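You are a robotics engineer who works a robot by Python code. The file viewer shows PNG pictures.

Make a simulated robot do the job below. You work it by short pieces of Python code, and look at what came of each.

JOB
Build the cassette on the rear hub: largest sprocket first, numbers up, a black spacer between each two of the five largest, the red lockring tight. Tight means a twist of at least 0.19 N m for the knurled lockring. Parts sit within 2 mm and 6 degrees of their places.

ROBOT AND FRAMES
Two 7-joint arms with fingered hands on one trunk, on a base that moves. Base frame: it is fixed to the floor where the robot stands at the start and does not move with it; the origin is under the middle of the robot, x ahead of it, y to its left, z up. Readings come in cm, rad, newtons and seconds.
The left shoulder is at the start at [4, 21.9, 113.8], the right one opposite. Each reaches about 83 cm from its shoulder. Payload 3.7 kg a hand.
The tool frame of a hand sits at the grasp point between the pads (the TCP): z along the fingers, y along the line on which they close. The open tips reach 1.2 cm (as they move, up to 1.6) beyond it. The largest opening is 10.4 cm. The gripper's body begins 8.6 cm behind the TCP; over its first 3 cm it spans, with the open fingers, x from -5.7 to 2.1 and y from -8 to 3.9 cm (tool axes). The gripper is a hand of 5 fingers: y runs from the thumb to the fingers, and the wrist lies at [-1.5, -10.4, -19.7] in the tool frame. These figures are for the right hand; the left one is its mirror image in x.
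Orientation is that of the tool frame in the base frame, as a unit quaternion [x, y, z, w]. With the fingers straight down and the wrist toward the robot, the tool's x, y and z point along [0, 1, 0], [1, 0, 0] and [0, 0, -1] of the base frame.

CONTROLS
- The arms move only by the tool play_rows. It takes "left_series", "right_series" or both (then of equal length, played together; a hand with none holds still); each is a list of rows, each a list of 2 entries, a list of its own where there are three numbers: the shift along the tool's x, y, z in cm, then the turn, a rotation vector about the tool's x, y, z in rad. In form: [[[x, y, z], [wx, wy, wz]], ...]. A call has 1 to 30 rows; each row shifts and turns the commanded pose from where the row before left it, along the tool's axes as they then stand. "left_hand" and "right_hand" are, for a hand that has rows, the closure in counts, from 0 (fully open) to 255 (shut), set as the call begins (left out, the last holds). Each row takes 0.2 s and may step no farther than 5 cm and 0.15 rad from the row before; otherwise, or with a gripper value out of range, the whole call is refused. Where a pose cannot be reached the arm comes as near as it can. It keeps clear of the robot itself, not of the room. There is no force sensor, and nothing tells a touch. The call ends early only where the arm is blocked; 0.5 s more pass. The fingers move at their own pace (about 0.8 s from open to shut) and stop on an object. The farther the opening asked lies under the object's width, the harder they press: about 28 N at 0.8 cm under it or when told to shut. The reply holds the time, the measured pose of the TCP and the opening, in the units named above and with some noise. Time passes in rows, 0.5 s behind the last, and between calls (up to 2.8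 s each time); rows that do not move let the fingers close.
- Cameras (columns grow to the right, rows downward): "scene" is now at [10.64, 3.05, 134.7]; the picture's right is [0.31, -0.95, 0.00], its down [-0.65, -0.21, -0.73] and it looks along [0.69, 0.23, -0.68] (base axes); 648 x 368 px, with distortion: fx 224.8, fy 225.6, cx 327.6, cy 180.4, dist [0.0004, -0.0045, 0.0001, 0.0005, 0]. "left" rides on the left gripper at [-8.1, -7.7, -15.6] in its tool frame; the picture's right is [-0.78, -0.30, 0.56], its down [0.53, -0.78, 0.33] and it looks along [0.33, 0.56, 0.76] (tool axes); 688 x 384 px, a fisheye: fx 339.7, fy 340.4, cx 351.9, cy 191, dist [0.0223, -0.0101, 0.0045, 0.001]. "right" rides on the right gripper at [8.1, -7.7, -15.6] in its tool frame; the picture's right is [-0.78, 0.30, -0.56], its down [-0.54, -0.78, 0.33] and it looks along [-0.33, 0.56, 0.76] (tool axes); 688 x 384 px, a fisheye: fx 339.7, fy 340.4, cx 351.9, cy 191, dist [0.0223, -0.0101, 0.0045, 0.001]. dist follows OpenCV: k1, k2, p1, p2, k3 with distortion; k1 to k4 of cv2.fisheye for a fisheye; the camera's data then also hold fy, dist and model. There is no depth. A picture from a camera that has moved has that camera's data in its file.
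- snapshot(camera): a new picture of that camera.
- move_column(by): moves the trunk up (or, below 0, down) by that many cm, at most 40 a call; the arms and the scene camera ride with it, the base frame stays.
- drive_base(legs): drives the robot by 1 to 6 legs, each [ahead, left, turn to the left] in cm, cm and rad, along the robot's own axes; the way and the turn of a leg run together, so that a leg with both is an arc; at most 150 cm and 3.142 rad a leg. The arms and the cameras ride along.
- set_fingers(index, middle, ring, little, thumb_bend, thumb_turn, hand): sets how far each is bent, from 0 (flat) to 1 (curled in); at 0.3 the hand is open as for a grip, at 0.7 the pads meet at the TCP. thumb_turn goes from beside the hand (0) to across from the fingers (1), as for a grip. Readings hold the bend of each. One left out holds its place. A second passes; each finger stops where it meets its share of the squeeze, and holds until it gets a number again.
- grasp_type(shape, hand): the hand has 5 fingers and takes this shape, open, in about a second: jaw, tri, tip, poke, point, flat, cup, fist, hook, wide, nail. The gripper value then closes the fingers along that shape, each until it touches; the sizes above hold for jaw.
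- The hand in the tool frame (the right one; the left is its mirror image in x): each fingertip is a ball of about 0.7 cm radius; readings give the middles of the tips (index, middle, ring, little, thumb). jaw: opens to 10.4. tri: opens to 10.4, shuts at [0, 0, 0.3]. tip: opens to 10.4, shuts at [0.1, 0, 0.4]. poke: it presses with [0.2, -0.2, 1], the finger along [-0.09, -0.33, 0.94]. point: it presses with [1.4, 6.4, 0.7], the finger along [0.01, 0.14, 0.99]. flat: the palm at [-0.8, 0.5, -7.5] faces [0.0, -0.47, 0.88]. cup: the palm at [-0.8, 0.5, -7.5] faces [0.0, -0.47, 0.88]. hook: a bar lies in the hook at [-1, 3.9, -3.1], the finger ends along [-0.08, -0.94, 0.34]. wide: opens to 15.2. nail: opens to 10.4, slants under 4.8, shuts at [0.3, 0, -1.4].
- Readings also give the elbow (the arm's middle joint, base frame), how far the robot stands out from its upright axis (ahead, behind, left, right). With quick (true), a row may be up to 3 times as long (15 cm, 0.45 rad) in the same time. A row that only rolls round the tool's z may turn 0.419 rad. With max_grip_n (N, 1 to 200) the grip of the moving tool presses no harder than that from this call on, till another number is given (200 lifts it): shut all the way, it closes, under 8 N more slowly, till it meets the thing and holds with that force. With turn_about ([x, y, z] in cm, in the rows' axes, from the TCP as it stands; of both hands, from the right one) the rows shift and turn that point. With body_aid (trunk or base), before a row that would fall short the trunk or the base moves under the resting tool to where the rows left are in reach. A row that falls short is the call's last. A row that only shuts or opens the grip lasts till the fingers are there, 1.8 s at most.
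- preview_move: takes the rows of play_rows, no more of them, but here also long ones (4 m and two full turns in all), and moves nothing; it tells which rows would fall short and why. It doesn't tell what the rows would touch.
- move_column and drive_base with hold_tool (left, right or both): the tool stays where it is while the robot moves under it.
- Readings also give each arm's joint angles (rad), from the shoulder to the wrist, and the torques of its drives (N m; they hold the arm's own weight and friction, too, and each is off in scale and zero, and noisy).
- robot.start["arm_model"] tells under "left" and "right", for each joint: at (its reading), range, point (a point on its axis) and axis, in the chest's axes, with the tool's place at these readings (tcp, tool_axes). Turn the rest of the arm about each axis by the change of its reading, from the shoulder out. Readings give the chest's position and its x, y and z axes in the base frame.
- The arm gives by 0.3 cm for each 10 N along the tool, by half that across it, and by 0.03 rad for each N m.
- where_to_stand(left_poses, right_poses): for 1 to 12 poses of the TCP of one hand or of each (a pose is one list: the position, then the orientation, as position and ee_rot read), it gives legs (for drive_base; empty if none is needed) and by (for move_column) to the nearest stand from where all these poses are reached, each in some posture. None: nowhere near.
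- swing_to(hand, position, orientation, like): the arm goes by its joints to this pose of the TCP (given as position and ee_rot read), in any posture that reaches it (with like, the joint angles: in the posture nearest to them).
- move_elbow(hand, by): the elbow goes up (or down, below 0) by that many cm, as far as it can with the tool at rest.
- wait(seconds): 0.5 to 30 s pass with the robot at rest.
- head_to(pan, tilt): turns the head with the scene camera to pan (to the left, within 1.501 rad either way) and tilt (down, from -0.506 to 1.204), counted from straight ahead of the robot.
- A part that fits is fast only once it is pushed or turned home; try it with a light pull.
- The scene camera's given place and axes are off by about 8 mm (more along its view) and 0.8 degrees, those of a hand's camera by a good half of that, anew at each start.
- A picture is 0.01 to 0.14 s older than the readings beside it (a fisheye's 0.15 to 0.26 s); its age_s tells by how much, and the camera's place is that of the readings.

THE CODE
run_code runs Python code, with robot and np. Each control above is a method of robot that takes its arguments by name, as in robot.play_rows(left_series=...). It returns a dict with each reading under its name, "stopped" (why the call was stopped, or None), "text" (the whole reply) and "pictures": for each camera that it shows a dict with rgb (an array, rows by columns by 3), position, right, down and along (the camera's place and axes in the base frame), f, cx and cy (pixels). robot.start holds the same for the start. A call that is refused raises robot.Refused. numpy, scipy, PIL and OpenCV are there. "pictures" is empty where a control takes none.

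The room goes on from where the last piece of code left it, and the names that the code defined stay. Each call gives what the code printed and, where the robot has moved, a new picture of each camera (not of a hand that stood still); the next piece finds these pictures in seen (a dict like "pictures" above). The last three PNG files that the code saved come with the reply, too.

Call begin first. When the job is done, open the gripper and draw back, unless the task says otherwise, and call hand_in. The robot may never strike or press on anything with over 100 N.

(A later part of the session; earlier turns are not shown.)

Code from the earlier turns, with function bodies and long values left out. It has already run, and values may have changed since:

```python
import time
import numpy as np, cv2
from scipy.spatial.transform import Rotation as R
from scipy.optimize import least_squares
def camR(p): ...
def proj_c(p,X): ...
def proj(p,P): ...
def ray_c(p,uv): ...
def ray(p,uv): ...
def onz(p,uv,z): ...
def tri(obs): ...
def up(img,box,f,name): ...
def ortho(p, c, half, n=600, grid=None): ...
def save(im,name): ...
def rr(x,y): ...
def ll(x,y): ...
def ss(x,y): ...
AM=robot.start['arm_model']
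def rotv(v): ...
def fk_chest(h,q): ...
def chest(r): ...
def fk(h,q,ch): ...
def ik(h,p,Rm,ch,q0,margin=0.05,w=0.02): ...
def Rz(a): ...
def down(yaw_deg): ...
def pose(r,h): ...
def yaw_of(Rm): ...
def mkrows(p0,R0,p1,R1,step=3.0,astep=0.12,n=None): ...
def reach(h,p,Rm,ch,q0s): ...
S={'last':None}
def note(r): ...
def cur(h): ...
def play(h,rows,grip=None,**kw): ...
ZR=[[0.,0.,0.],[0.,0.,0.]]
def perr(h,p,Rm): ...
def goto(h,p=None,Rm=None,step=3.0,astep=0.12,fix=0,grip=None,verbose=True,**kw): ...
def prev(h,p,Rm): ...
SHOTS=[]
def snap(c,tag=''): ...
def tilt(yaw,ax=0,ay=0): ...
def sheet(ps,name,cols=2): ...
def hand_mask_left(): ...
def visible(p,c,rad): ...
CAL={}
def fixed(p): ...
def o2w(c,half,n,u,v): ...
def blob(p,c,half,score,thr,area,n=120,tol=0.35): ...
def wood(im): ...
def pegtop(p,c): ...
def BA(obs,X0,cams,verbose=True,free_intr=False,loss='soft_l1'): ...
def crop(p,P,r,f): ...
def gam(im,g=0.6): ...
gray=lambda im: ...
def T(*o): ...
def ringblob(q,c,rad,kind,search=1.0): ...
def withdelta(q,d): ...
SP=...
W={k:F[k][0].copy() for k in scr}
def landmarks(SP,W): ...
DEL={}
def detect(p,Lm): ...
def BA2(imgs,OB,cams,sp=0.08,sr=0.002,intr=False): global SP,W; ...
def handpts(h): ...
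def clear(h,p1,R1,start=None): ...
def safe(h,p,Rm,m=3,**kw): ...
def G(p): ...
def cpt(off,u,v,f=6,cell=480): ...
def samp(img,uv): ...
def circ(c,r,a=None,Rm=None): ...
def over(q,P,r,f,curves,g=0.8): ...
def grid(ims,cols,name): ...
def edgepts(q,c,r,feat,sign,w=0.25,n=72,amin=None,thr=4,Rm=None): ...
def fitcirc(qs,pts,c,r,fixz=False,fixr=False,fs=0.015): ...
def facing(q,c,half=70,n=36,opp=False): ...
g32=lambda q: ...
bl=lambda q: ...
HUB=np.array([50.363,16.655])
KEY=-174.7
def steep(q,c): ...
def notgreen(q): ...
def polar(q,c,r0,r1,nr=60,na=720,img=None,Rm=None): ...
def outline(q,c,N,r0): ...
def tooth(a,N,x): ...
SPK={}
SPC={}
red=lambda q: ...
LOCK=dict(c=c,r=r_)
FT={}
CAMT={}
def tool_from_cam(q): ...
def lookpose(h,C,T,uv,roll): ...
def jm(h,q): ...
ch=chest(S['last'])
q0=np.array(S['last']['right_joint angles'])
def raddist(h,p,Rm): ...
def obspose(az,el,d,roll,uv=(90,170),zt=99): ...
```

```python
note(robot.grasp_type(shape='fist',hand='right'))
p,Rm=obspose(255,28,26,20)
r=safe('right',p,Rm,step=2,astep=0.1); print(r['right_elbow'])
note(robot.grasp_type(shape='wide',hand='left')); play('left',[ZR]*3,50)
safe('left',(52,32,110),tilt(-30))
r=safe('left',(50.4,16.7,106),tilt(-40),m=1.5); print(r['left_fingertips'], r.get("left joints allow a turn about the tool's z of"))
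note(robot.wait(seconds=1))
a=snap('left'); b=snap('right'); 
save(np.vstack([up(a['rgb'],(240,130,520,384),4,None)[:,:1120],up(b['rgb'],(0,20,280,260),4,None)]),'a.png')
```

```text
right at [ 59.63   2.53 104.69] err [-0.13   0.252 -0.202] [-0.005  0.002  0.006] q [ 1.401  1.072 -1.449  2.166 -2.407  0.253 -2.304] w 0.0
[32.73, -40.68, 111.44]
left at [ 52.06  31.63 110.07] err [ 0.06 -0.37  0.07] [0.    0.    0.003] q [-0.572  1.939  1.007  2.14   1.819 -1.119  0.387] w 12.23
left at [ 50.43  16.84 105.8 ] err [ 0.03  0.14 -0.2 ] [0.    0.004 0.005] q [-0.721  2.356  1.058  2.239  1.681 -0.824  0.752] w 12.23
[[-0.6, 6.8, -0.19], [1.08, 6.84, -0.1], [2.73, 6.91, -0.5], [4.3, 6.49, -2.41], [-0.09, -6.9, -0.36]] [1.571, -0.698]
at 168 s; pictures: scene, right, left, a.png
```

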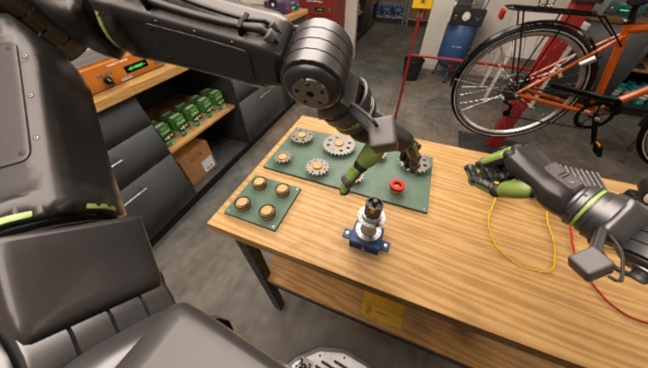

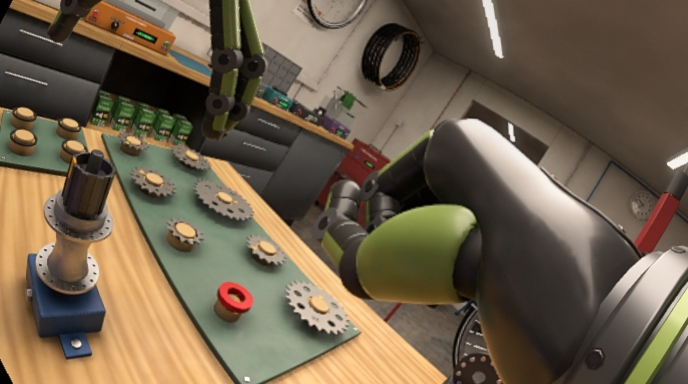

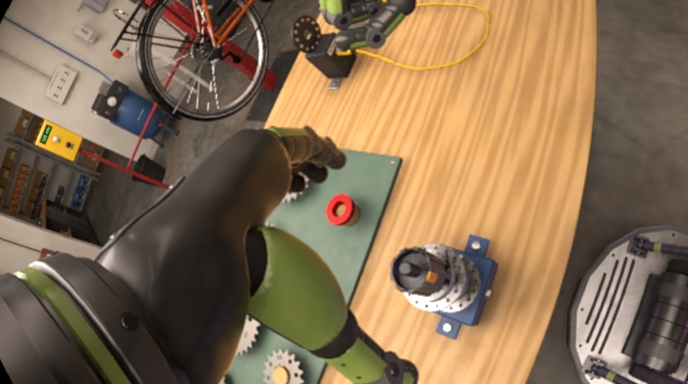

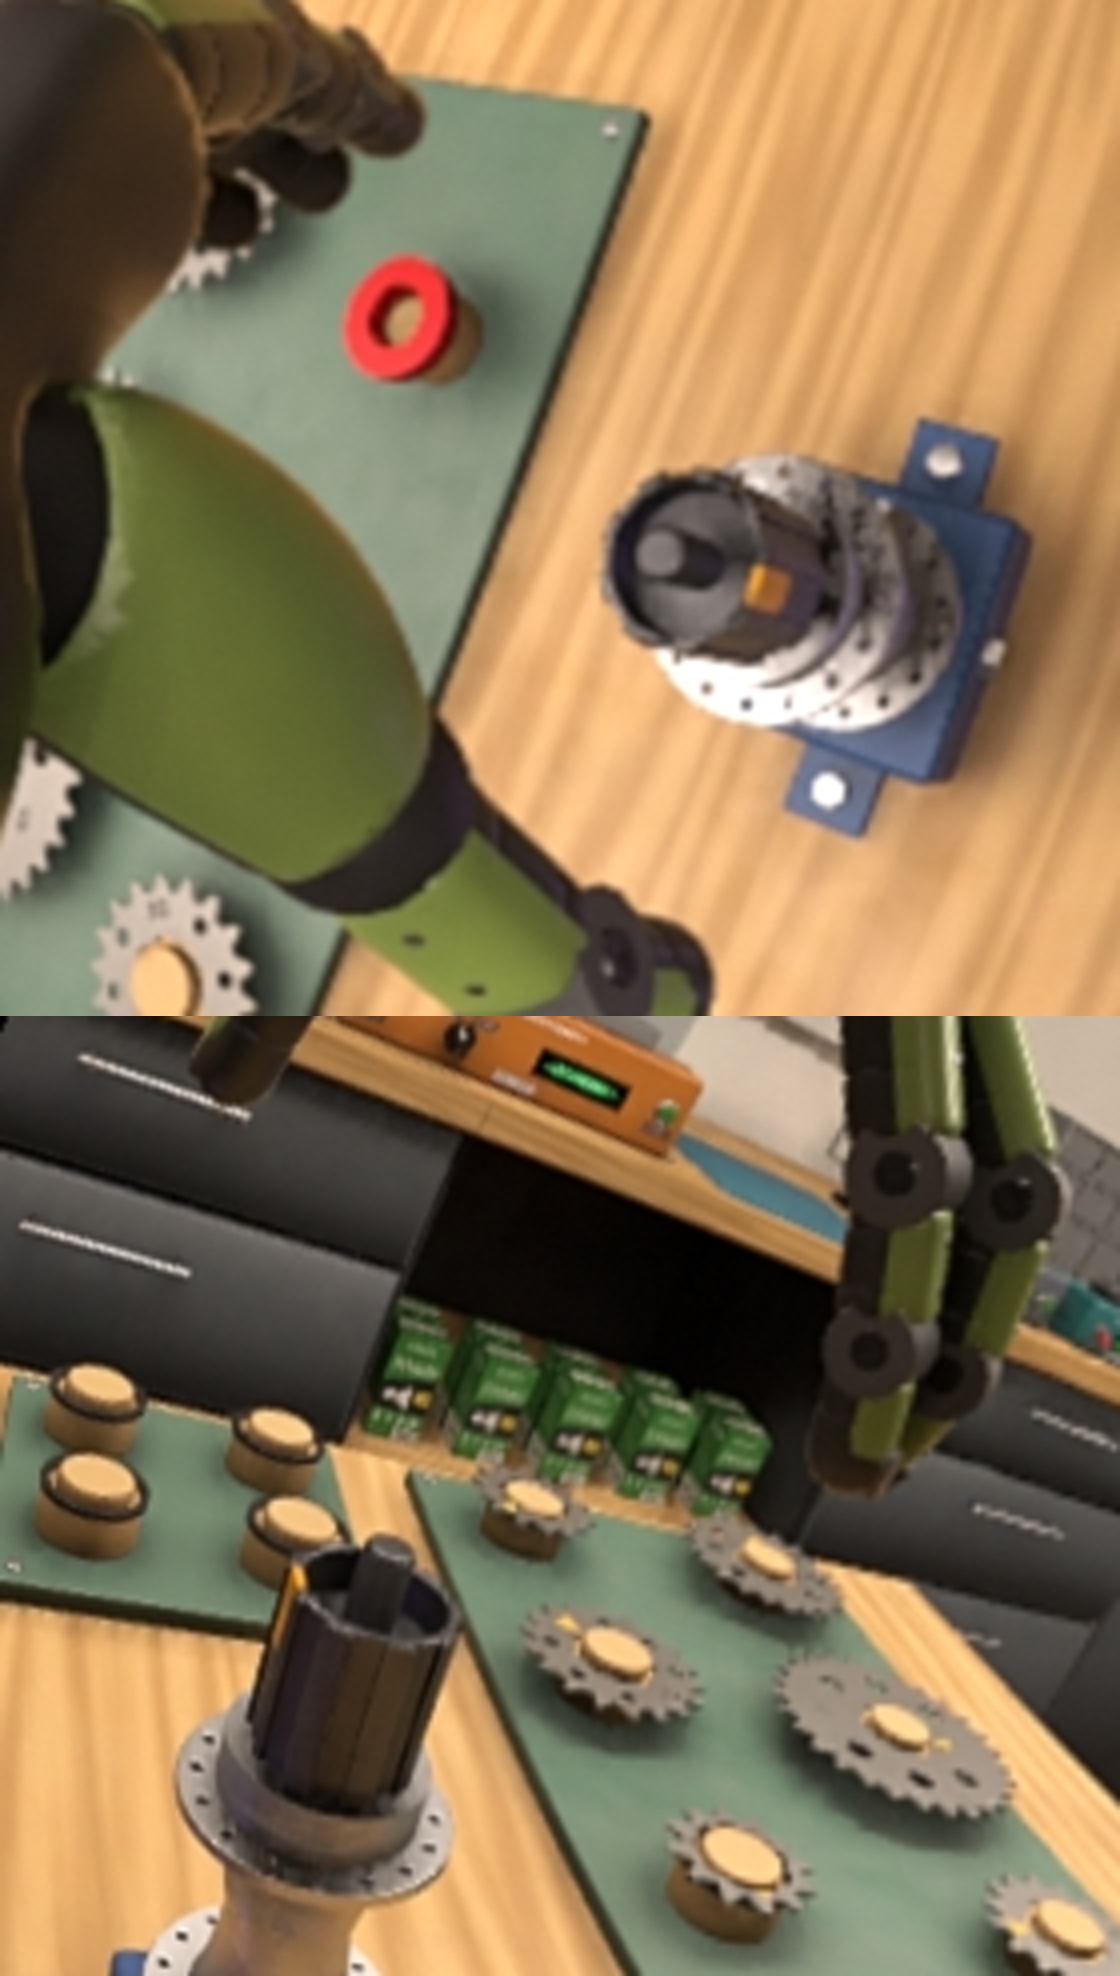

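```python
lib8=r'''
AXT=np.r_[HUB,100.39]
def hubfeat(q):
    g=q['rgb'].astype(np.float32).mean(2); c=np.r_[HUB,99.42]
    return edgepts(q,c,1.455,g,+1,0.13,amin=facing(q,c,80,40,True))
def locfit(p,pts,circs,sp=0.05,sr=0.0012):
    q0=fixed(p)
    def f(d):
        q=withdelta(q0,d); out=[d[:3]/sp,d[3:]/sr]
        if pts: 
            e=(proj(q,[P for P,u in pts])-np.array([u for P,u in pts])).ravel()/0.15; out.append(e/(1+(e/2)**2)**0.25)
        for c,r,uv,sg in circs:
            if len(uv): e=(np.linalg.norm(onz(q,uv,c[2])[:,:2]-c[:2],axis=1)-r)/sg; out.append(e/(1+(e/1.)**2)**0.25)
        return np.concatenate(out)
    s=least_squares(f,np.zeros(6),x_scale=[1,1,1,.03,.03,.03]); return withdelta(q0,s.x),s.x
GONE=set()
def localize(p,hub=True,verbose=False):
    q=withdelta(fixed(p),np.zeros(6))
    Lm={k:v for k,v in landmarks(SP,W).items() if not(k[0]=='h' and int(k[1:3]) in GONE)}
    for it in range(2):
        pts=[];ks=[]
        for k,(c,kind,rad) in Lm.items():
            if not visible(q,c,rad*2): continue
            d=c-q['position']
            if -d[2]/np.linalg.norm(d)<0.5 or rad/np.linalg.norm(d)*340<2.2: continue
            w=ringblob(q,c,rad,kind)
            if w is not None and np.linalg.norm(w-c)<(0.3 if it==0 else 0.12): pts.append((c,proj(q,w)[0])); ks.append(k)
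        circs=[]
        if hub and visible(q,np.r_[HUB,99.42],1.7): circs.append((np.r_[HUB,99.42],1.455,hubfeat(q),0.04))
        q,d=locfit(p,pts,circs)
    if verbose: print('loc',p['cam'],len(pts),[k for k in ks if k[0]!='h'],d[:3],d[3:]*1000)
    DEL[p['id']]=d
    return q
'''
open('lib8.py','w').write(lib8); exec(lib8)
def meas(h='left',hub=True):
    p=snap(h); q=localize(p,hub); return tool_from_cam(q),tool_from_cam(fixed(p)),q
def shift(h,d,w=(0,0,0),n=1,**kw):
    Rm=cur(h)[1]; return play(h,[[list(map(float,Rm.T@np.array(d)/n)),list(map(float,Rm.T@np.array(w,float)/n))]]*n,**kw)
(t0,_),(c0,_),q=meas(); r0=cur('left')[0]; cum=np.zeros(3)
print(t0,c0,r0)
for d in [(0,0,0),(0,0,0),(.05,0,0),(.05,0,0),(.1,0,0),(-.05,0,0),(-.05,0,0),(-.1,0,0),(0,.05,0),(0,.05,0),(0,.1,0),(0,-.05,0),(0,-.05,0),(0,-.1,0),(0,0,-.1),(0,0,-.2),(0,0,-.5),(0,0,-1),(0,0,-1),(0,0,0)]:
    r=shift('left',d); cum+=d; (t,_),(c,_),q=meas()
    print(cum,'| vis',t-t0-cum,'cam',c-c0-cum,'read',cur('left')[0]-r0-cum,r['chest position'])
```

```text
[ 50.381  16.785 105.81 ] [ 50.37   16.856 105.777] [ 50.45  16.81 105.8 ]
[0. 0. 0.] | vis [-0.002 -0.005  0.005] cam [-0.     0.002 -0.   ] read [0. 0. 0.] [12.1, 7.95, 113.89]
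[0. 0. 0.] | vis [-0.004  0.     0.003] cam [-0.     0.002 -0.   ] read [0. 0. 0.] [12.1, 7.95, 113.89]
[0.05 0.   0.  ] | vis [ 0.037  0.069 -0.012] cam [ 0.09   0.137 -0.06 ] read [ 0.03 -0.01 -0.09] [12.11, 7.95, 113.89]
[0.1 0.  0. ] | vis [-0.049  0.076  0.017] cam [ 0.009  0.147 -0.05 ] read [-0.05  0.   -0.08] [12.1, 7.95, 113.89]
[0.2 0.  0. ] | vis [-0.164  0.061  0.039] cam [-0.127  0.036  0.026] read [-0.    0.1  -0.04] [12.1, 7.95, 113.89]
[0.15 0.   0.  ] | vis [0.001 0.032 0.057] cam [0.111 0.031 0.139] read [-0.04  0.03  0.19] [12.1, 7.95, 113.89]
[0.1 0.  0. ] | vis [-0.04   0.135  0.083] cam [-0.091  0.071  0.09 ] read [-0.    0.07  0.08] [12.1, 7.96, 113.89]
[0. 0. 0.] | vis [0.046 0.105 0.129] cam [-0.024  0.008  0.145] read [-0.1  -0.01 -0.11] [12.11, 7.95, 113.89]
[0.   0.05 0.  ] | vis [-0.067  0.038  0.15 ] cam [-0.045 -0.024  0.153] read [-0.11 -0.05 -0.1 ] [12.1, 7.95, 113.89]
[0.  0.1 0. ] | vis [-0.103 -0.009  0.168] cam [-0.068 -0.064  0.162] read [-0.14 -0.09 -0.09] [12.1, 7.95, 113.89]
[0.  0.2 0. ] | vis [-0.113 -0.069  0.158] cam [-0.063 -0.066  0.098] read [-0.17  0.12  0.04] [12.1, 7.95, 113.89]
[0.   0.15 0.  ] | vis [-0.14   0.073  0.123] cam [-0.064 -0.013  0.098] read [-0.17  0.17  0.04] [12.1, 7.95, 113.89]
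[0.  0.1 0. ] | vis [-0.137  0.102  0.129] cam [-0.054  0.039  0.098] read [-0.17  0.22  0.04] [12.1, 7.95, 113.89]
[0. 0. 0.] | vis [-0.138  0.196  0.15 ] cam [-0.044  0.209  0.184] read [-0.18  0.21  0.12] [12.1, 7.95, 113.89]
[ 0.   0.  -0.1] | vis [-0.139  0.157  0.261] cam [-0.046  0.205  0.292] read [-0.18  0.2   0.22] [12.1, 7.95, 113.89]
[ 0.   0.  -0.3] | vis [-0.178  0.16   0.341] cam [-0.214  0.155  0.223] read [-0.22  0.11  0.23] [12.1, 7.95, 113.89]
[ 0.   0.  -0.8] | vis [-0.138  0.304  0.112] cam [-0.274  0.21   0.128] read [-0.3   0.03  0.14] [11.93, 8.01, 113.78]
[ 0.   0.  -1.8] | vis [-0.133  0.118  0.248] cam [-0.032  0.118  0.036] read [-0.21  0.05  0.07] [11.95, 8.01, 113.79]
[ 0.   0.  -2.8] | vis [-0.264  0.146  0.246] cam [-0.27   0.207  0.331] read [-0.23  0.14  0.12] [11.95, 8.01, 113.79]
[ 0.   0.  -2.8] | vis [-0.296  0.161  0.241] cam [-0.283  0.223  0.346] read [-0.24  0.16  0.13] [11.92, 8.01, 113.79]
at 177 s; pictures: scene, left
```

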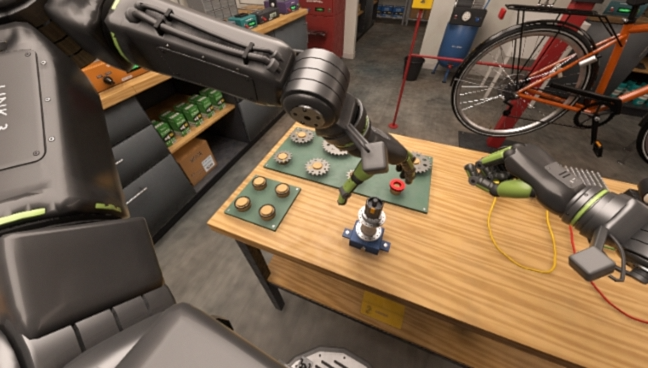

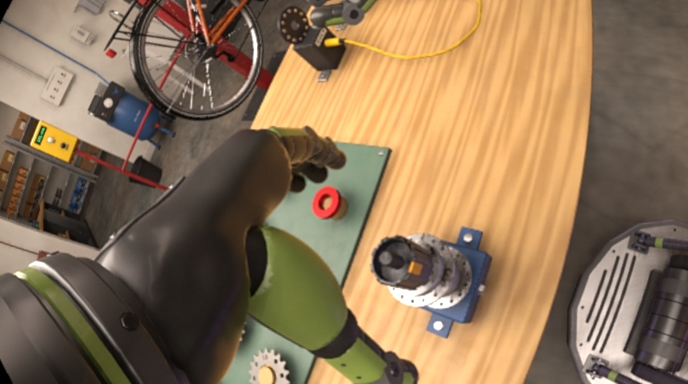

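```python
shift('left',(0,0,6),n=3)
ch=chest(S['last']); qL=np.array(S['last']['left_joint angles'])
def yawrange(h,p,ch,q0,y0=-20):
    out=[]
    q,e=ik(h,np.array(p),down(y0),ch,q0,0.06,0.01)
    if e>0.1: return ('no',round(e,1))
    for sg in (-1,1):
        qq=q.copy(); y=y0
        while abs(y)<200:
            q2,e=ik(h,np.array(p),down(y+sg*10),ch,qq,0.06,0.02)
            if e>0.1 or np.abs(q2-qq).max()>0.8: break
            qq=q2; y+=sg*10
        out.append(y)
    return out
tg={N:SPK[N]['c'] for N in SPK}; tg['hub']=np.r_[HUB,100]; tg['hub_hi']=np.r_[HUB,105]; tg['s3']=SPC['s3']['c']; tg['lock']=LOCK['c']
for base in [(12,8,113.8),(12,8,106),(14,0,113.8),(14,0,106)]:
    c_=(np.array(base,float),np.eye(3))
    print(base,{k:yawrange('left',p,c_,qL) for k,p in tg.items()})
```

```text
(12, 8, 113.8) {28: ('no', np.float64(4.9)), 24: ('no', np.float64(16.1)), 21: ('no', np.float64(4.6)), 18: [-50, 40], 16: ('no', np.float64(9.5)), 14: [-40, 0], 12: ('no', np.float64(0.1)), 'hub': [-120, 0], 'hub_hi': [-120, 0], 's3': [-200, 120], 'lock': ('no', np.float64(7.1))}
(12, 8, 106) {28: ('no', np.float64(2.0)), 24: ('no', np.float64(13.2)), 21: ('no', np.float64(1.8)), 18: [-80, 60], 16: ('no', np.float64(6.5)), 14: [-70, 100], 12: [-70, 10], 'hub': [-120, 0], 'hub_hi': [-120, 0], 's3': [-200, 140], 'lock': ('no', np.float64(4.3))}
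(14, 0, 113.8) {28: ('no', np.float64(3.0)), 24: ('no', np.float64(10.7)), 21: ('no', np.float64(5.3)), 18: [-50, 80], 16: ('no', np.float64(5.4)), 14: [-40, 100], 12: [-60, 30], 'hub': ('no', np.float64(0.4)), 'hub_hi': [-170, 50], 's3': [-180, 100], 'lock': ('no', np.float64(1.4))}
(14, 0, 106) {28: ('no', np.float64(0.1)), 24: ('no', np.float64(7.7)), 21: ('no', np.float64(2.8)), 18: [-80, 100], 16: ('no', np.float64(2.4)), 14: [-60, 120], 12: [-80, 50], 'hub': [-170, 50], 'hub_hi': [-160, 40], 's3': [-170, 80], 'lock': [-60, -10]}
at 178 s; pictures: scene, left
```

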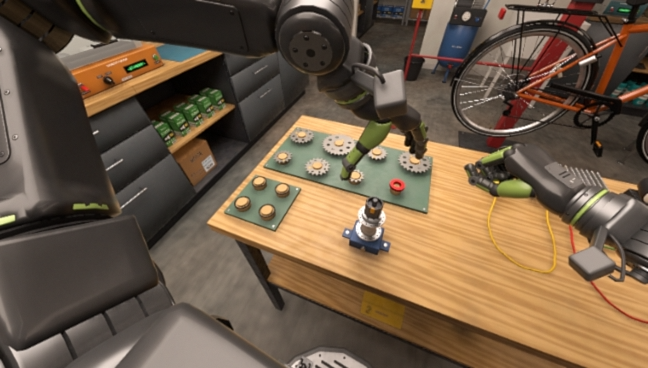

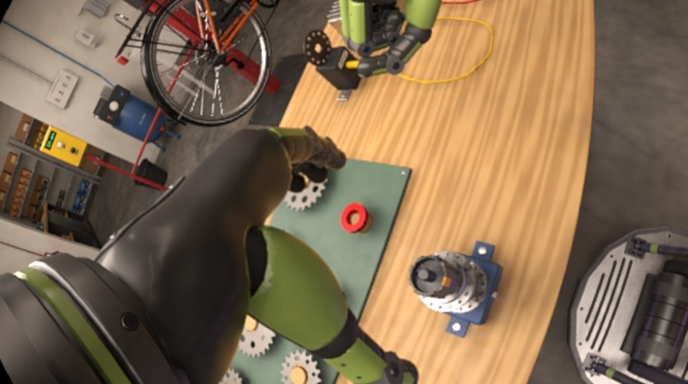

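```python
lib9=r'''
_A={h:(np.array(AM[h]['axis'])/np.linalg.norm(AM[h]['axis'],axis=1,keepdims=True),np.array(AM[h]['point']),np.array(AM[h]['at']),np.array(AM[h]['range']),np.array(AM[h]['tcp']),np.array(AM[h]['tool_axes']).T) for h in AM}
def rod(a,t):
    K=np.array([[0,-a[2],a[1]],[a[2],0,-a[0]],[-a[1],a[0],0]]); return np.eye(3)+np.sin(t)[:,None,None]*K+(1-np.cos(t))[:,None,None]*(K@K)
def fkb(h,Q):
    ax,pt,at,rg,tcp,T0=_A[h]; n=len(Q); Rm=np.tile(np.eye(3),(n,1,1)); t=np.zeros((n,3)); As=[];Ps=[]
    for i in range(7):
        As.append(Rm@ax[i]); Ps.append(Rm@pt[i]+t); Ri=rod(ax[i],Q[:,i]-at[i])
        t=t+np.einsum('nij,nj->ni',Rm,pt[i]-Ri@pt[i]); Rm=Rm@Ri
    p=Rm@tcp+t; As=np.stack(As,1); Ps=np.stack(Ps,1)
    J=np.concatenate([np.cross(As,p[:,None]-Ps),20*As],2).transpose(0,2,1)
    return p,Rm@T0,J,Ps
def ikb(h,p,Rm,ch,Q,margin=0.0,it=60,center=0.0):
    rg=_A[h][3]; pt=ch[1].T@(np.array(p)-ch[0]); Rt=ch[1].T@Rm; Q=np.clip(np.array(Q,float),rg[:,0]+margin,rg[:,1]-margin)
    for k in range(it):
        a,b,J,Ps=fkb(h,Q); e=np.c_[pt-a,20*R.from_matrix(Rt@b.transpose(0,2,1)).as_rotvec()]
        def sol(J): return np.einsum('nji,nj->ni',J,np.linalg.solve(J@J.transpose(0,2,1)+0.3*np.eye(6),e[...,None])[...,0])
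        dq=sol(J); blk=((Q<=rg[:,0]+margin+1e-6)&(dq<0))|((Q>=rg[:,1]-margin-1e-6)&(dq>0))
        dq=sol(J*(~blk)[:,None,:])
        dq*=np.minimum(1,0.4/np.maximum(np.abs(dq).max(1),1e-9))[:,None]
        Q=np.clip(Q+dq,rg[:,0]+margin,rg[:,1]-margin)
    a,b,J,Ps=fkb(h,Q); e=np.c_[pt-a,20*R.from_matrix(Rt@b.transpose(0,2,1)).as_rotvec()]
    return Q,np.linalg.norm(e,axis=1),ch[0]+Ps@ch[1].T
def allik(h,p,Rm,ch,n=150,margin=0.05):
    rg=_A[h][3]; Q=np.random.default_rng(1).uniform(rg[:,0],rg[:,1],(n,7)); Q,e,Ps=ikb(h,p,Rm,ch,Q,margin)
    ok=e<0.05; return Q[ok],Ps[ok]
'''
open('lib9.py','w').write(lib9); exec(lib9)
def fam(q): return ('A' if q[1]>1.5708 else 'B')+('-' if q[5]<0 else '+')
def table(h,ch,keys,yaws=range(-140,141,20)):
    print('      ',' '.join('%4d'%y for y in yaws))
    for k in keys:
        rows={f:[] for f in ('A-','A+','B-','B+')}
        for y in yaws:
            Q,Ps=allik(h,tg[k],down(y),ch,80)
            ok=Ps[:,3,2]>98 if len(Q) else []
            for f in rows:
                m=[jm(h,q).min() for q,o in zip(Q,ok) if o and fam(q)==f]
                rows[f].append('%4.1f'%max(m) if m else '   .')
        for f in rows:
            if any(x!='   .' for x in rows[f]): print('%4s'%k,f,' '.join(rows[f]))
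t=time.time()
table('left',(np.array([12,8,110.]),np.eye(3)),[28,24,21,16,12,'lock','hub']); print(time.time()-t)
```

```text
-140 -120 -100  -80  -60  -40  -20    0   20   40   60   80  100  120  140
  28 B-    .    .    .    .    .  0.7  1.0  1.0  0.8  0.8  0.6  0.5    .    .    .
  28 B+    .    .    .    .    .  0.6  0.2  0.5  0.8  0.8  0.6  0.5    .    .    .
  24 B-    .    .    .    .    .  0.5  0.6  0.5  0.4  0.1    .    .    .    .    .
  24 B+    .    .    .    .    .  0.2  0.2  0.5  0.4  0.1    .    .    .    .    .
  21 B-    .    .    .    .    .    .  0.7  0.9  1.0  0.9  0.7  0.5    .    .    .
  21 B+    .    .    .    .    .    .  0.5  0.3  0.4  0.3  0.5  0.5    .    .    .
  16 B-    .    .    .    .  0.4  0.8  0.9  0.8  0.8  0.6  0.4    .    .    .    .
  16 B+    .    .    .    .  0.4  0.3  0.1  0.7  0.7  0.6  0.4    .    .    .    .
  12 A-    .    .    .    .  0.1  0.1  0.1  0.1    .    .    .    .    .    .    .
  12 A+    .    .    .    .  0.1    .  0.1  0.1    .    .    .    .    .    .    .
  12 B-  0.2  0.4  0.6  0.8  1.0  0.9  0.7  0.7  0.7  0.6  0.4  0.3  0.2  0.1  0.1
  12 B+  0.2  0.4  0.7  0.9  0.4    .  0.5  0.6  0.7  0.3  0.3  0.4  0.3  0.2  0.1
lock B-    .  0.4  0.7  0.9  1.0  0.9  0.9  0.7  0.6  0.5  0.3  0.2  0.1    .    .
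lock B+    .  0.5  0.7  0.7  0.1  0.2  0.7  0.6  0.4  0.4  0.4  0.3  0.2    .    .
 hub A-    .  0.1  0.2  0.2  0.2  0.2  0.1  0.1    .    .    .    .    .    .    .
 hub A+    .  0.1  0.2  0.2  0.1  0.1  0.1  0.1    .    .    .    .    .    .    .
 hub B-  0.4  0.6  0.6  0.5  0.3  0.2  0.2  0.2  0.3  0.3  0.1  0.3  0.1  0.1  0.1
 hub B+  0.5  0.7  0.6  0.3  0.1  0.2  0.2  0.2  0.3  0.4  0.4  0.4  0.3  0.2  0.2
17.65271806716919
at 178 s; pictures: none, as the robot has not moved
```

```python
ch0=(np.array([12,8,110.]),np.eye(3))
for k,y in [(28,50),(28,0),(24,0),(21,0),('hub',-120),('hub',-80),('hub',-40),('hub',0),('hub',40),('hub',80),('s3',0)]:
    Q,Ps=allik('left',tg[k],down(y),ch0,200)
    idx=[i for i in range(len(Q)) if fam(Q[i])=='B-']; idx.sort(key=lambda i:Ps[i,3,2]); print(k,y)
    for i in [idx[int(f*(len(idx)-1))] for f in (0.1,0.35,0.6,0.8,1)]: print('   ',Q[i].round(2),Ps[i,3].round(0),jm('left',Q[i]).min().round(2))
```

```text
28 50
    [ 1.07 -0.16  0.32  1.01 -0.78 -1.49  0.61] [44. 25. 97.] 0.24
    [ 1.21  0.38 -0.86  1.01  0.35 -1.62  1.2 ] [ 45.  40. 101.] 0.39
    [ 1.63  0.47 -1.8   1.01  1.07 -1.35  1.51] [ 45.  42. 111.] 0.66
    [ 1.83  0.38 -2.29  1.01  1.44 -1.13  1.59] [ 45.  40. 117.] 0.28
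    [ 1.89  0.32 -2.47  1.01  1.59 -1.04  1.59] [ 45.  38. 118.] 0.1
28 0
    [ 0.99  0.36 -0.28  1.14  0.43 -1.41  0.1 ] [42. 40. 95.] 0.59
    [ 1.16 -0.25  0.84  1.14 -0.55 -1.37 -0.6 ] [45. 23. 99.] 0.15
    [ 1.42  0.7  -1.38  1.14  1.13 -1.02  0.51] [ 41.  49. 107.] 0.98
    [ 1.82 -0.3   2.16  1.14 -1.45 -0.79 -1.01] [ 46.  22. 116.] 0.1
    [ 1.95 -0.18  2.48  1.14 -1.73 -0.6  -1.01] [ 46.  25. 120.] 0.09
24 0
    [ 1.1  -0.31 -0.01  0.83 -0.28 -1.32  0.22] [44. 20. 98.] 0.09
    [ 1.26  0.02 -0.89  0.83  0.51 -1.28  0.63] [ 47.  29. 102.] 0.42
    [ 1.46  0.11 -1.42  0.83  0.95 -1.12  0.81] [ 48.  31. 107.] 0.51
    [ 1.69  0.08 -1.99  0.83  1.43 -0.89  0.92] [ 48.  30. 113.] 0.48
    [ 1.85 -0.06 -2.5   0.83  1.96 -0.67  0.88] [ 47.  27. 117.] 0.06
21 0
    [ 1.04  0.58 -0.26  0.93  0.65 -1.31 -0.16] [40. 47. 98.] 0.7
    [ 1.16  0.75 -0.74  0.93  1.   -1.15 -0.01] [ 39.  50. 102.] 0.86
    [ 1.41  0.85 -1.34  0.93  1.37 -0.95  0.08] [ 38.  52. 107.] 0.9
    [ 1.68  0.84 -1.92  0.93  1.74 -0.75  0.09] [ 38.  52. 112.] 0.64
    [ 1.91  0.17  2.51  0.93 -1.89 -0.69 -1.1 ] [ 46.  36. 119.] 0.06
hub -120
    [ 1.15  0.42 -0.61  1.75  1.83 -1.96 -0.76] [ 44.  42. 100.] 0.05
    [ 1.24  0.52 -0.77  1.75  1.92 -1.83 -0.8 ] [ 43.  44. 102.] 0.18
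    [ 1.66  0.71 -1.38  1.75  2.23 -1.46 -1.  ] [ 41.  49. 113.] 0.55
    [ 1.96  0.7  -1.79  1.75  2.46 -1.28 -1.18] [ 40.  49. 119.] 0.4
    [ 2.29  0.57 -2.26  1.75  2.81 -1.12 -1.47] [ 37.  46. 127.] 0.05
hub -80
    [ 1.    0.42 -0.42  2.04  1.47 -1.9  -0.14] [42. 42. 96.] 0.1
    [ 1.25  0.72 -0.81  2.04  1.68 -1.52 -0.14] [ 40.  50. 104.] 0.48
    [ 1.83  0.89 -1.55  2.04  1.98 -1.07 -0.26] [ 37.  53. 116.] 0.48
    [ 2.27  0.81 -2.1   2.04  2.28 -0.79 -0.48] [ 34.  52. 124.] 0.47
    [ 2.57  0.6  -2.52  2.04  2.8  -0.6  -0.91] [ 32.  47. 132.] 0.05
hub -40
    [ 1.07  0.51 -0.58  2.27  1.17 -1.9   0.59] [42. 44. 98.] 0.11
    [ 1.24  0.68 -0.79  2.27  1.27 -1.68  0.67] [ 41.  49. 103.] 0.24
    [ 1.89  0.88 -1.55  2.27  1.46 -1.16  0.78] [ 37.  53. 117.] 0.24
    [ 2.18  0.86 -1.88  2.27  1.53 -0.96  0.8 ] [ 35.  52. 122.] 0.24
    [ 2.71  0.56 -2.51  2.27  1.79 -0.43  0.72] [ 29.  45. 134.] 0.05
hub 0
    [ 1.53  0.58 -1.13  2.31  1.15 -1.95  1.52] [ 44.  46. 110.] 0.05
    [ 1.62  0.61 -1.23  2.31  1.19 -1.87  1.56] [ 43.  46. 112.] 0.14
    [ 1.9   0.66 -1.51  2.31  1.29 -1.64  1.64] [ 41.  47. 119.] 0.2
    [ 2.    0.66 -1.62  2.31  1.32 -1.56  1.66] [ 40.  47. 121.] 0.2
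    [ 2.85  0.21 -2.51  2.31  1.63 -0.61  1.76] [ 26.  35. 140.] 0.05
hub 40
    [ 1.97  0.4  -1.61  2.14  1.5  -1.95  2.34] [ 44.  40. 122.] 0.06
    [ 1.99  0.4  -1.63  2.14  1.51 -1.93  2.34] [ 43.  40. 122.] 0.08
    [ 2.02  0.4  -1.66  2.14  1.52 -1.9   2.34] [ 43.  40. 123.] 0.11
    [ 2.17  0.38 -1.8   2.14  1.59 -1.75  2.35] [ 41.  40. 127.] 0.25
    [ 2.7   0.09 -2.32  2.14  1.92 -1.13  2.23] [ 31.  31. 138.] 0.24
hub 80
    [ 2.11  0.23 -1.82  1.85  1.89 -1.96  2.88] [ 43.  35. 126.] 0.05
    [ 2.12  0.23 -1.83  1.85  1.9  -1.95  2.87] [ 43.  35. 126.] 0.06
    [ 2.19  0.21 -1.91  1.85  1.94 -1.87  2.84] [ 42.  34. 128.] 0.14
    [ 2.32  0.15 -2.05  1.85  2.03 -1.73  2.78] [ 40.  33. 131.] 0.22
    [ 2.67 -0.13 -2.44  1.85  2.38 -1.34  2.5 ] [ 31.  24. 137.] 0.13
s3 0
    [-0.19  0.72  0.72  2.32  0.98 -1.72  0.09] [13. 52. 87.] 0.19
    [-0.97  1.14  1.04  2.32  1.17 -1.15  0.4 ] [  7.  59. 103.] 0.18
    [-1.1   1.16  1.13  2.32  1.18 -1.09  0.42] [  7.  60. 104.] 0.05
    [ 2.07 -0.08  2.03  2.32 -1.13 -1.34 -2.33] [ 44.  29. 124.] 0.19
    [ 2.72  0.42  2.38  2.32 -1.17 -0.53 -2.76] [ 29.  44. 135.] 0.19
at 178 s; pictures: none, as the robot has not moved
```

```python
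safe('left',(52,34,114),tilt(-20))
r=safe('left',(54,52,116),tilt(-10)); print(r['left_elbow'])
ch=chest(S['last']); qL=np.array(S['last']['left_joint angles'])
Pt=np.array([58,48,114.]); Q,e,Ps=ikb('left',Pt,down(-10),ch,[[1.8,1.2,-1.5,1.7,1.5,-1.1,0.3]]); print(Q,e,Ps[0,3])
for t in np.linspace(0,1,7):
    p_,R_,el=fk('left',qL+(Q[0]-qL)*t,ch); print(p_.round(1),el.round(1),R_[:,2].round(2))
```

```text
left at [ 52.05  34.31 113.98] err [ 0.05  0.31 -0.02] [0.    0.    0.006] q [-0.459  1.948  1.018  2.077  1.829 -1.258  0.508] w 12.23
left at [ 53.82  51.96 115.97] err [-0.18 -0.04 -0.03] [-0.002 -0.001  0.   ] q [-0.353  1.756  0.932  1.691  1.766 -1.463  0.115] w 12.23
[19.62, 60.66, 120.28]
[[ 2.004  1.316 -1.425  1.697  1.613 -1.485  0.23 ]] [0.] [ 24.641  60.181 118.286]
[ 53.8  51.8 116.1] [ 19.4  60.8 120.4] [ 0.  0. -1.]
[ 52.3  54.9 114.7] [ 17.3  61.4 118.5] [ 0.01 -0.05 -1.  ]
[ 52.1  55.8 112.8] [ 16.9  61.6 116.1] [ 0.01 -0.11 -0.99]
[ 53.2  54.7 111.2] [ 18.2  61.6 114.2] [ 0.01 -0.16 -0.99]
[ 55.1  52.2 110.8] [ 20.6  61.4 113.8] [-0.   -0.16 -0.99]
[ 56.9  49.5 111.8] [ 23.1  60.9 115.2] [-0.01 -0.11 -0.99]
[ 58.  48. 114.] [ 24.6  60.2 118.3] [-0.  0. -1.]
at 181 s; pictures: scene, left
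```

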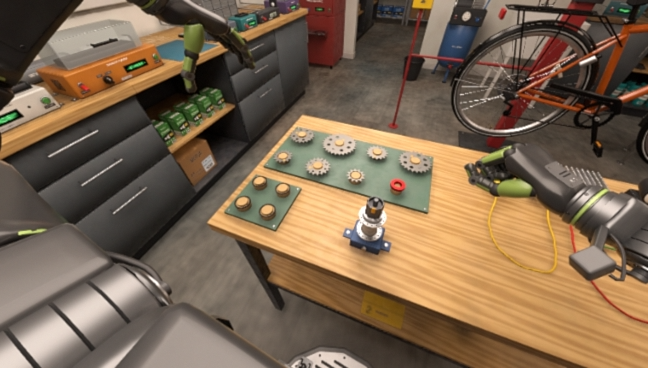

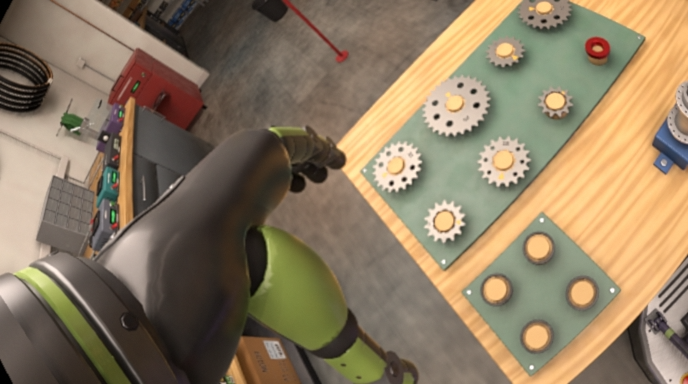

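```python
r=note(robot.swing_to(hand='left',position=list(map(float,Pt)),orientation=list(map(float,R.from_matrix(down(-10)).as_quat())),like=list(map(float,Q[0])))); print(r['text'])
print(prev('left',(79.2,36.9,88),down(50)))
print(prev('left',(81.4,12,88),down(0)))
print(prev('left',(81.4,12,88),down(-40)))
print(prev('left',(77.9,50.8,88),down(-10)))
```

```text
clock: 186.9
left_position: [57.99, 48.08, 114.01]
left_ee_rot: [0.765, 0.644, -0.001, -0.002]
left_width: 12.23
left_shape: wide
left_bend: [0.26, 0.25, 0.24, 0.19, 0.0, 0.99]
left_fingertips: [[-0.6, 6.8, -0.19], [1.08, 6.84, -0.1], [2.73, 6.91, -0.5], [4.3, 6.49, -2.41], [-0.09, -6.9, -0.36]]
left_joint angles: [1.243, 1.206, -0.522, 1.751, 1.395, -1.695, 0.225]
left_joint torques: [10.09, 3.57, 5.33, 0.33, -0.24, 0.68, 0.0]
left_elbow: [27.95, 58.85, 113.75]
right_position: [59.7, 2.35, 104.88]
right_ee_rot: [0.316, 0.873, 0.361, 0.09]
right_width: 0.0
right_shape: fist
right_bend: [1.0, 1.0, 1.0, 1.0, 0.86, 0.84]
right_fingertips: [[0.58, -0.65, -5.8], [-1.03, -0.66, -5.67], [-2.53, -1.05, -6.2], [-3.67, -0.9, -6.69], [1.98, 1.81, -1.95]]
right_joint angles: [1.29, 1.065, -1.403, 2.161, -2.505, 0.241, -2.279]
right_joint torques: [10.74, 2.24, 5.99, 1.04, -0.2, -0.7, 0.02]
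right_elbow: [32.89, -40.41, 112.03]
trunk travel left (down, up): [-37.6, 9.5]
robot x, y, heading: [11.78, 8.01, 0.003]
stands out: [54.7, 34.4, 58.4, 55.3]
chest position: [12.1, 8.2, 116.32]
chest axes: [[1.0, 0.0038, -0.0016], [-0.0038, 1.0, -0.0007], [0.0016, 0.0007, 1.0]]
head pan, tilt: [0.449, 0.798]
every row is in reach
left fingertips at the last pose, as now bent (base frame): [[84.1, 41.5, 88.3], [82.8, 42.6, 88.2], [81.7, 43.7, 88.6], [80.2, 44.5, 90.6], [74.8, 31.4, 88.5]]
every row is in reach
left fingertips at the last pose, as now bent (base frame): [[88.2, 11.2, 88.4], [88.2, 12.9, 88.3], [88.3, 14.5, 88.7], [87.9, 16.1, 90.7], [74.5, 11.8, 88.5]]
every row is in reach
left fingertips at the last pose, as now bent (base frame): [[86.2, 7.0, 88.4], [87.3, 8.3, 88.3], [88.4, 9.4, 88.7], [89.2, 10.9, 90.7], [76.1, 16.3, 88.5]]
every row is in reach
left fingertips at the last pose, as now bent (base frame): [[84.6, 48.8, 88.3], [84.9, 50.5, 88.2], [85.3, 52.0, 88.6], [85.2, 53.7, 90.6], [71.2, 51.8, 88.4]]
at 187 s; pictures: scene, left
```

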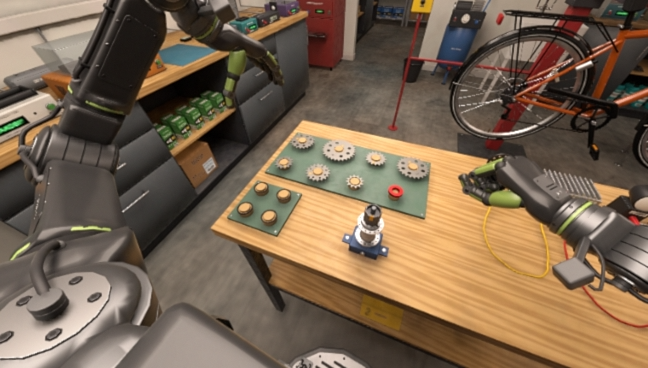

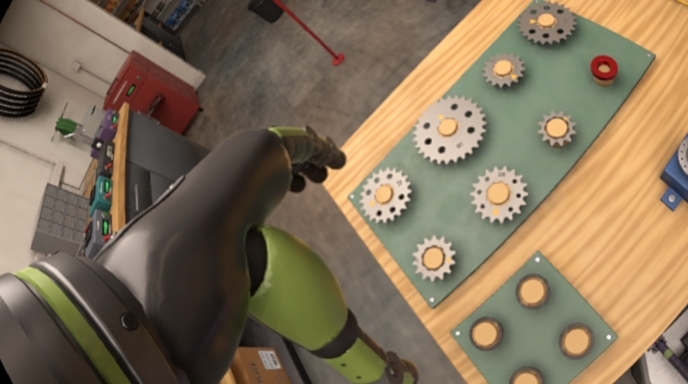

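```python
lib10=r'''
def servo(h,p,Rm,tol=0.06,n=4,hub=False,ztol=None,verbose=True):
    for i in range(n+1):
        (t,Rt),_,q=meas(h,hub); e=np.array(p)-t; w=R.from_matrix(Rm@Rt.T).as_rotvec()
        if (np.linalg.norm(e[:2])<tol and abs(e[2])<(ztol or tol*1.5) and np.linalg.norm(w)<0.008) or i==n: break
        k=max(1,int(np.ceil(max(np.linalg.norm(e)/1.0,np.linalg.norm(w)/0.08)))); shift(h,e,w,n=k)
    if verbose: print('servo',i,'at',t,'err',-e,-w)
    return t,Rt,q
def tips(h='left'): return np.array(S['last'][h+'_fingertips'])
'''
open('lib10.py','w').write(lib10); exec(lib10)
play('left',[ZR]*3,28)
c=SPK[28]['c']; Rm=down(50); tp=np.r_[c[:2],0]-Rm@[0.4,0,0]
safe('left',(74,38,100),down(30))
goto('left',np.r_[tp[:2],91.5],Rm,step=2); print(S['last']['left_elbow'],S['last']['chest position'])
t,Rt,q=servo('left',np.r_[tp[:2],91.5],Rm,0.1)
print(tips())
a=ortho(q,c,7,700); b=ortho(q,c,2.8,700); save(np.hstack([a,b]),'a.png')
```

```text
left at [73.74 37.92 99.91] err [-0.26 -0.08 -0.09] [ 0.     0.    -0.007] q [ 1.244  0.656 -0.878  1.45   0.642 -1.679  0.979] w 13.58
left at [79.6  36.6  91.42] err [ 0.123 -0.007 -0.08 ] [-0.001  0.003  0.   ] q [ 1.26   0.379 -0.962  0.97   0.424 -1.59   1.237] w 13.58
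[44.8, 40.12, 106.14] [12.09, 8.12, 114.31]
servo 3 at [79.538 36.684 91.554] err [0.062 0.077 0.054] [0.003 0.003 0.002]
[[-0.62  7.5  -0.66]
 [ 1.03  7.41 -0.6 ]
 [ 2.62  7.47 -1.  ]
 [ 4.36  7.14 -3.11]
 [-0.01 -7.44 -0.82]]
at 195 s; pictures: scene, left, a.png
```

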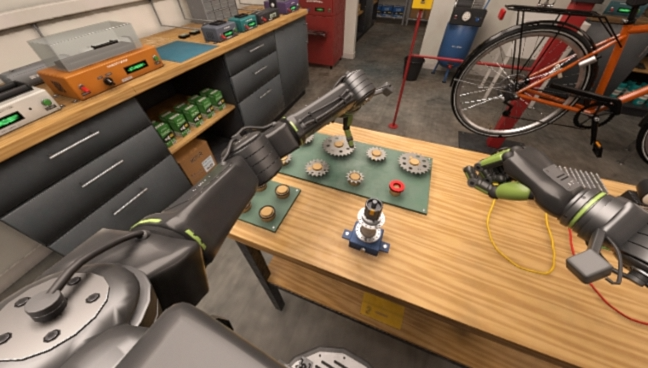

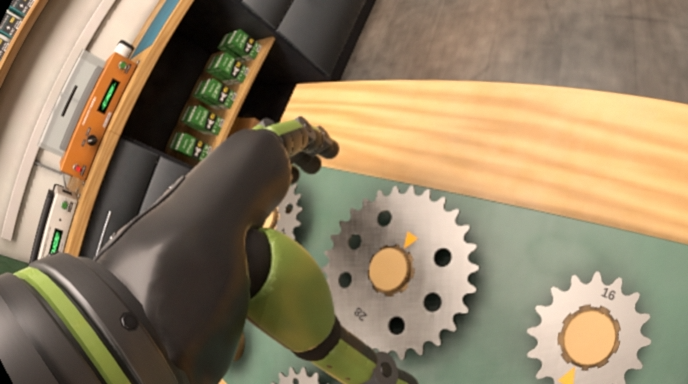

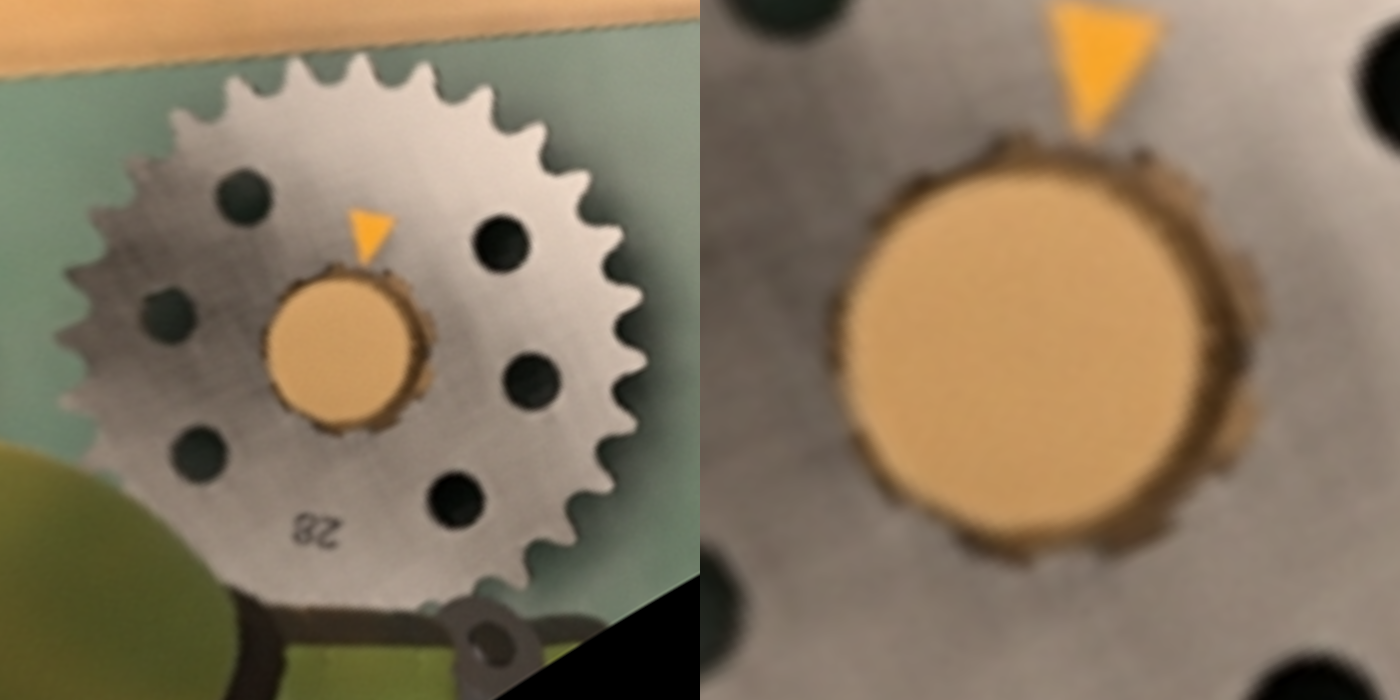

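```python
shift('left',(0,0,-3.0),n=4)
t,Rt,q=servo('left',np.r_[tp[:2],88.5],Rm,0.15)
shift('left',np.r_[tp[:2],87.25]-t,n=2)
t,Rt,q=servo('left',np.r_[tp[:2],87.22],Rm,0.1,ztol=0.1)
print(t+tips()@Rt.T)
qa=q
pl,rs,a=polar(q,SPK[16]['c'],1.3,2.2,90,1440); pl=np.roll(pl,720-int(SPK[16]['key']*4),1)
pl2,rs,a=polar(q,SPK[28]['c'],1.3,2.2,90,1440); pl2=np.roll(pl2,720-int(SPK[28]['key']*4),1)
hs=[np.roll(polar(G(SHOTS[i]),np.r_[HUB,99.45],1.3,2.2,90,1440)[0],720-int(KEY*4),1) for i in (19,31,20)]
save(cv2.resize(np.vstack([pl,pl2]+hs),None,fx=1,fy=2),'a.png')
```

```text
servo 0 at [79.506 36.657 88.565] err [0.03  0.051 0.065] [ 0.001  0.001 -0.001]
servo 0 at [79.482 36.543 87.14 ] err [ 0.006 -0.063 -0.08 ] [ 0.001 -0.002  0.001]
[[84.774 41.893 87.815]
 [83.451 42.883 87.754]
 [82.271 43.95  88.154]
 [80.722 44.812 90.262]
 [74.71  30.833 87.945]]
at 197 s; pictures: scene, left, a.png
```

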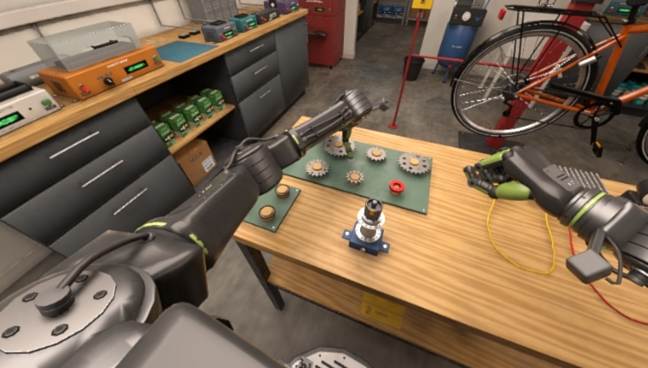

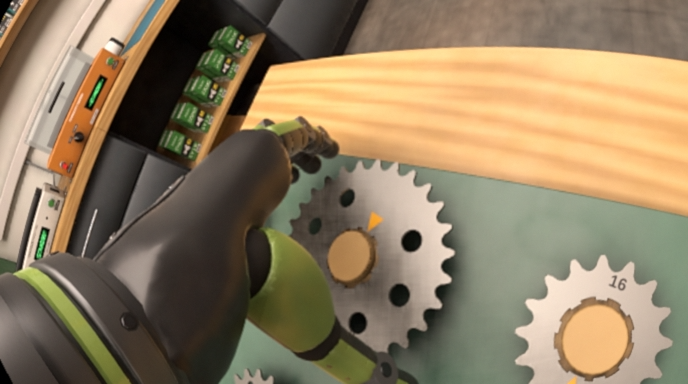

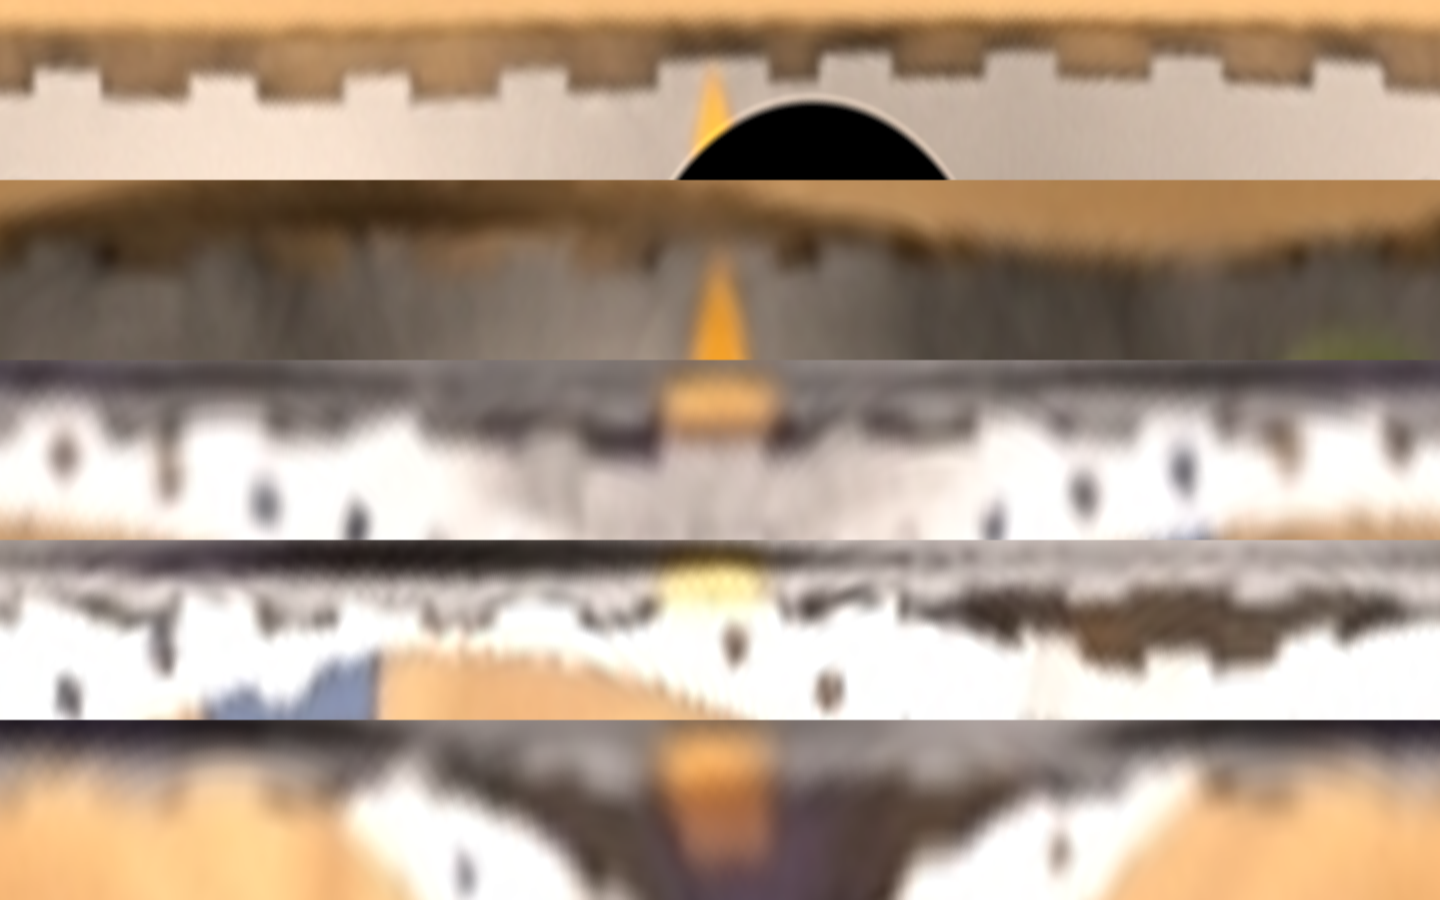

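```python
r=play('left',[ZR],255,max_grip_n=7); print(r['clock'],r['left_width'],tips())
r=note(robot.wait(seconds=1)); print(r['clock'],r['left_width'],tips(),r['left_bend'])
GONE={28}
(t,Rt),_,q=meas('left',False); print(t); print(t+tips()@Rt.T)
save(np.hstack([ortho(qa,c,7.5,700),ortho(q,c,7.5,700)]),'a.png')
```

```text
198.0 11.17 [[-0.62  6.16  0.11]
 [ 1.1   6.09  0.36]
 [ 2.66  5.9  -0.02]
 [ 4.32  5.62 -1.8 ]
 [-0.04 -6.48 -0.09]]
199.0 11.11 [[-0.68  6.28  0.08]
 [ 1.1   6.09  0.36]
 [ 2.76  5.89  0.03]
 [ 4.33  5.59 -1.79]
 [ 0.05 -6.38 -0.05]] [0.28, 0.29, 0.31, 0.34, 0.38, 0.97]
[79.487 36.533 87.247]
[[84.052 40.898 87.168]
 [82.569 41.9   86.887]
 [81.17  42.816 87.217]
 [79.775 43.598 89.036]
 [75.34  31.685 87.297]]
at 199 s; pictures: scene, left, a.png
```

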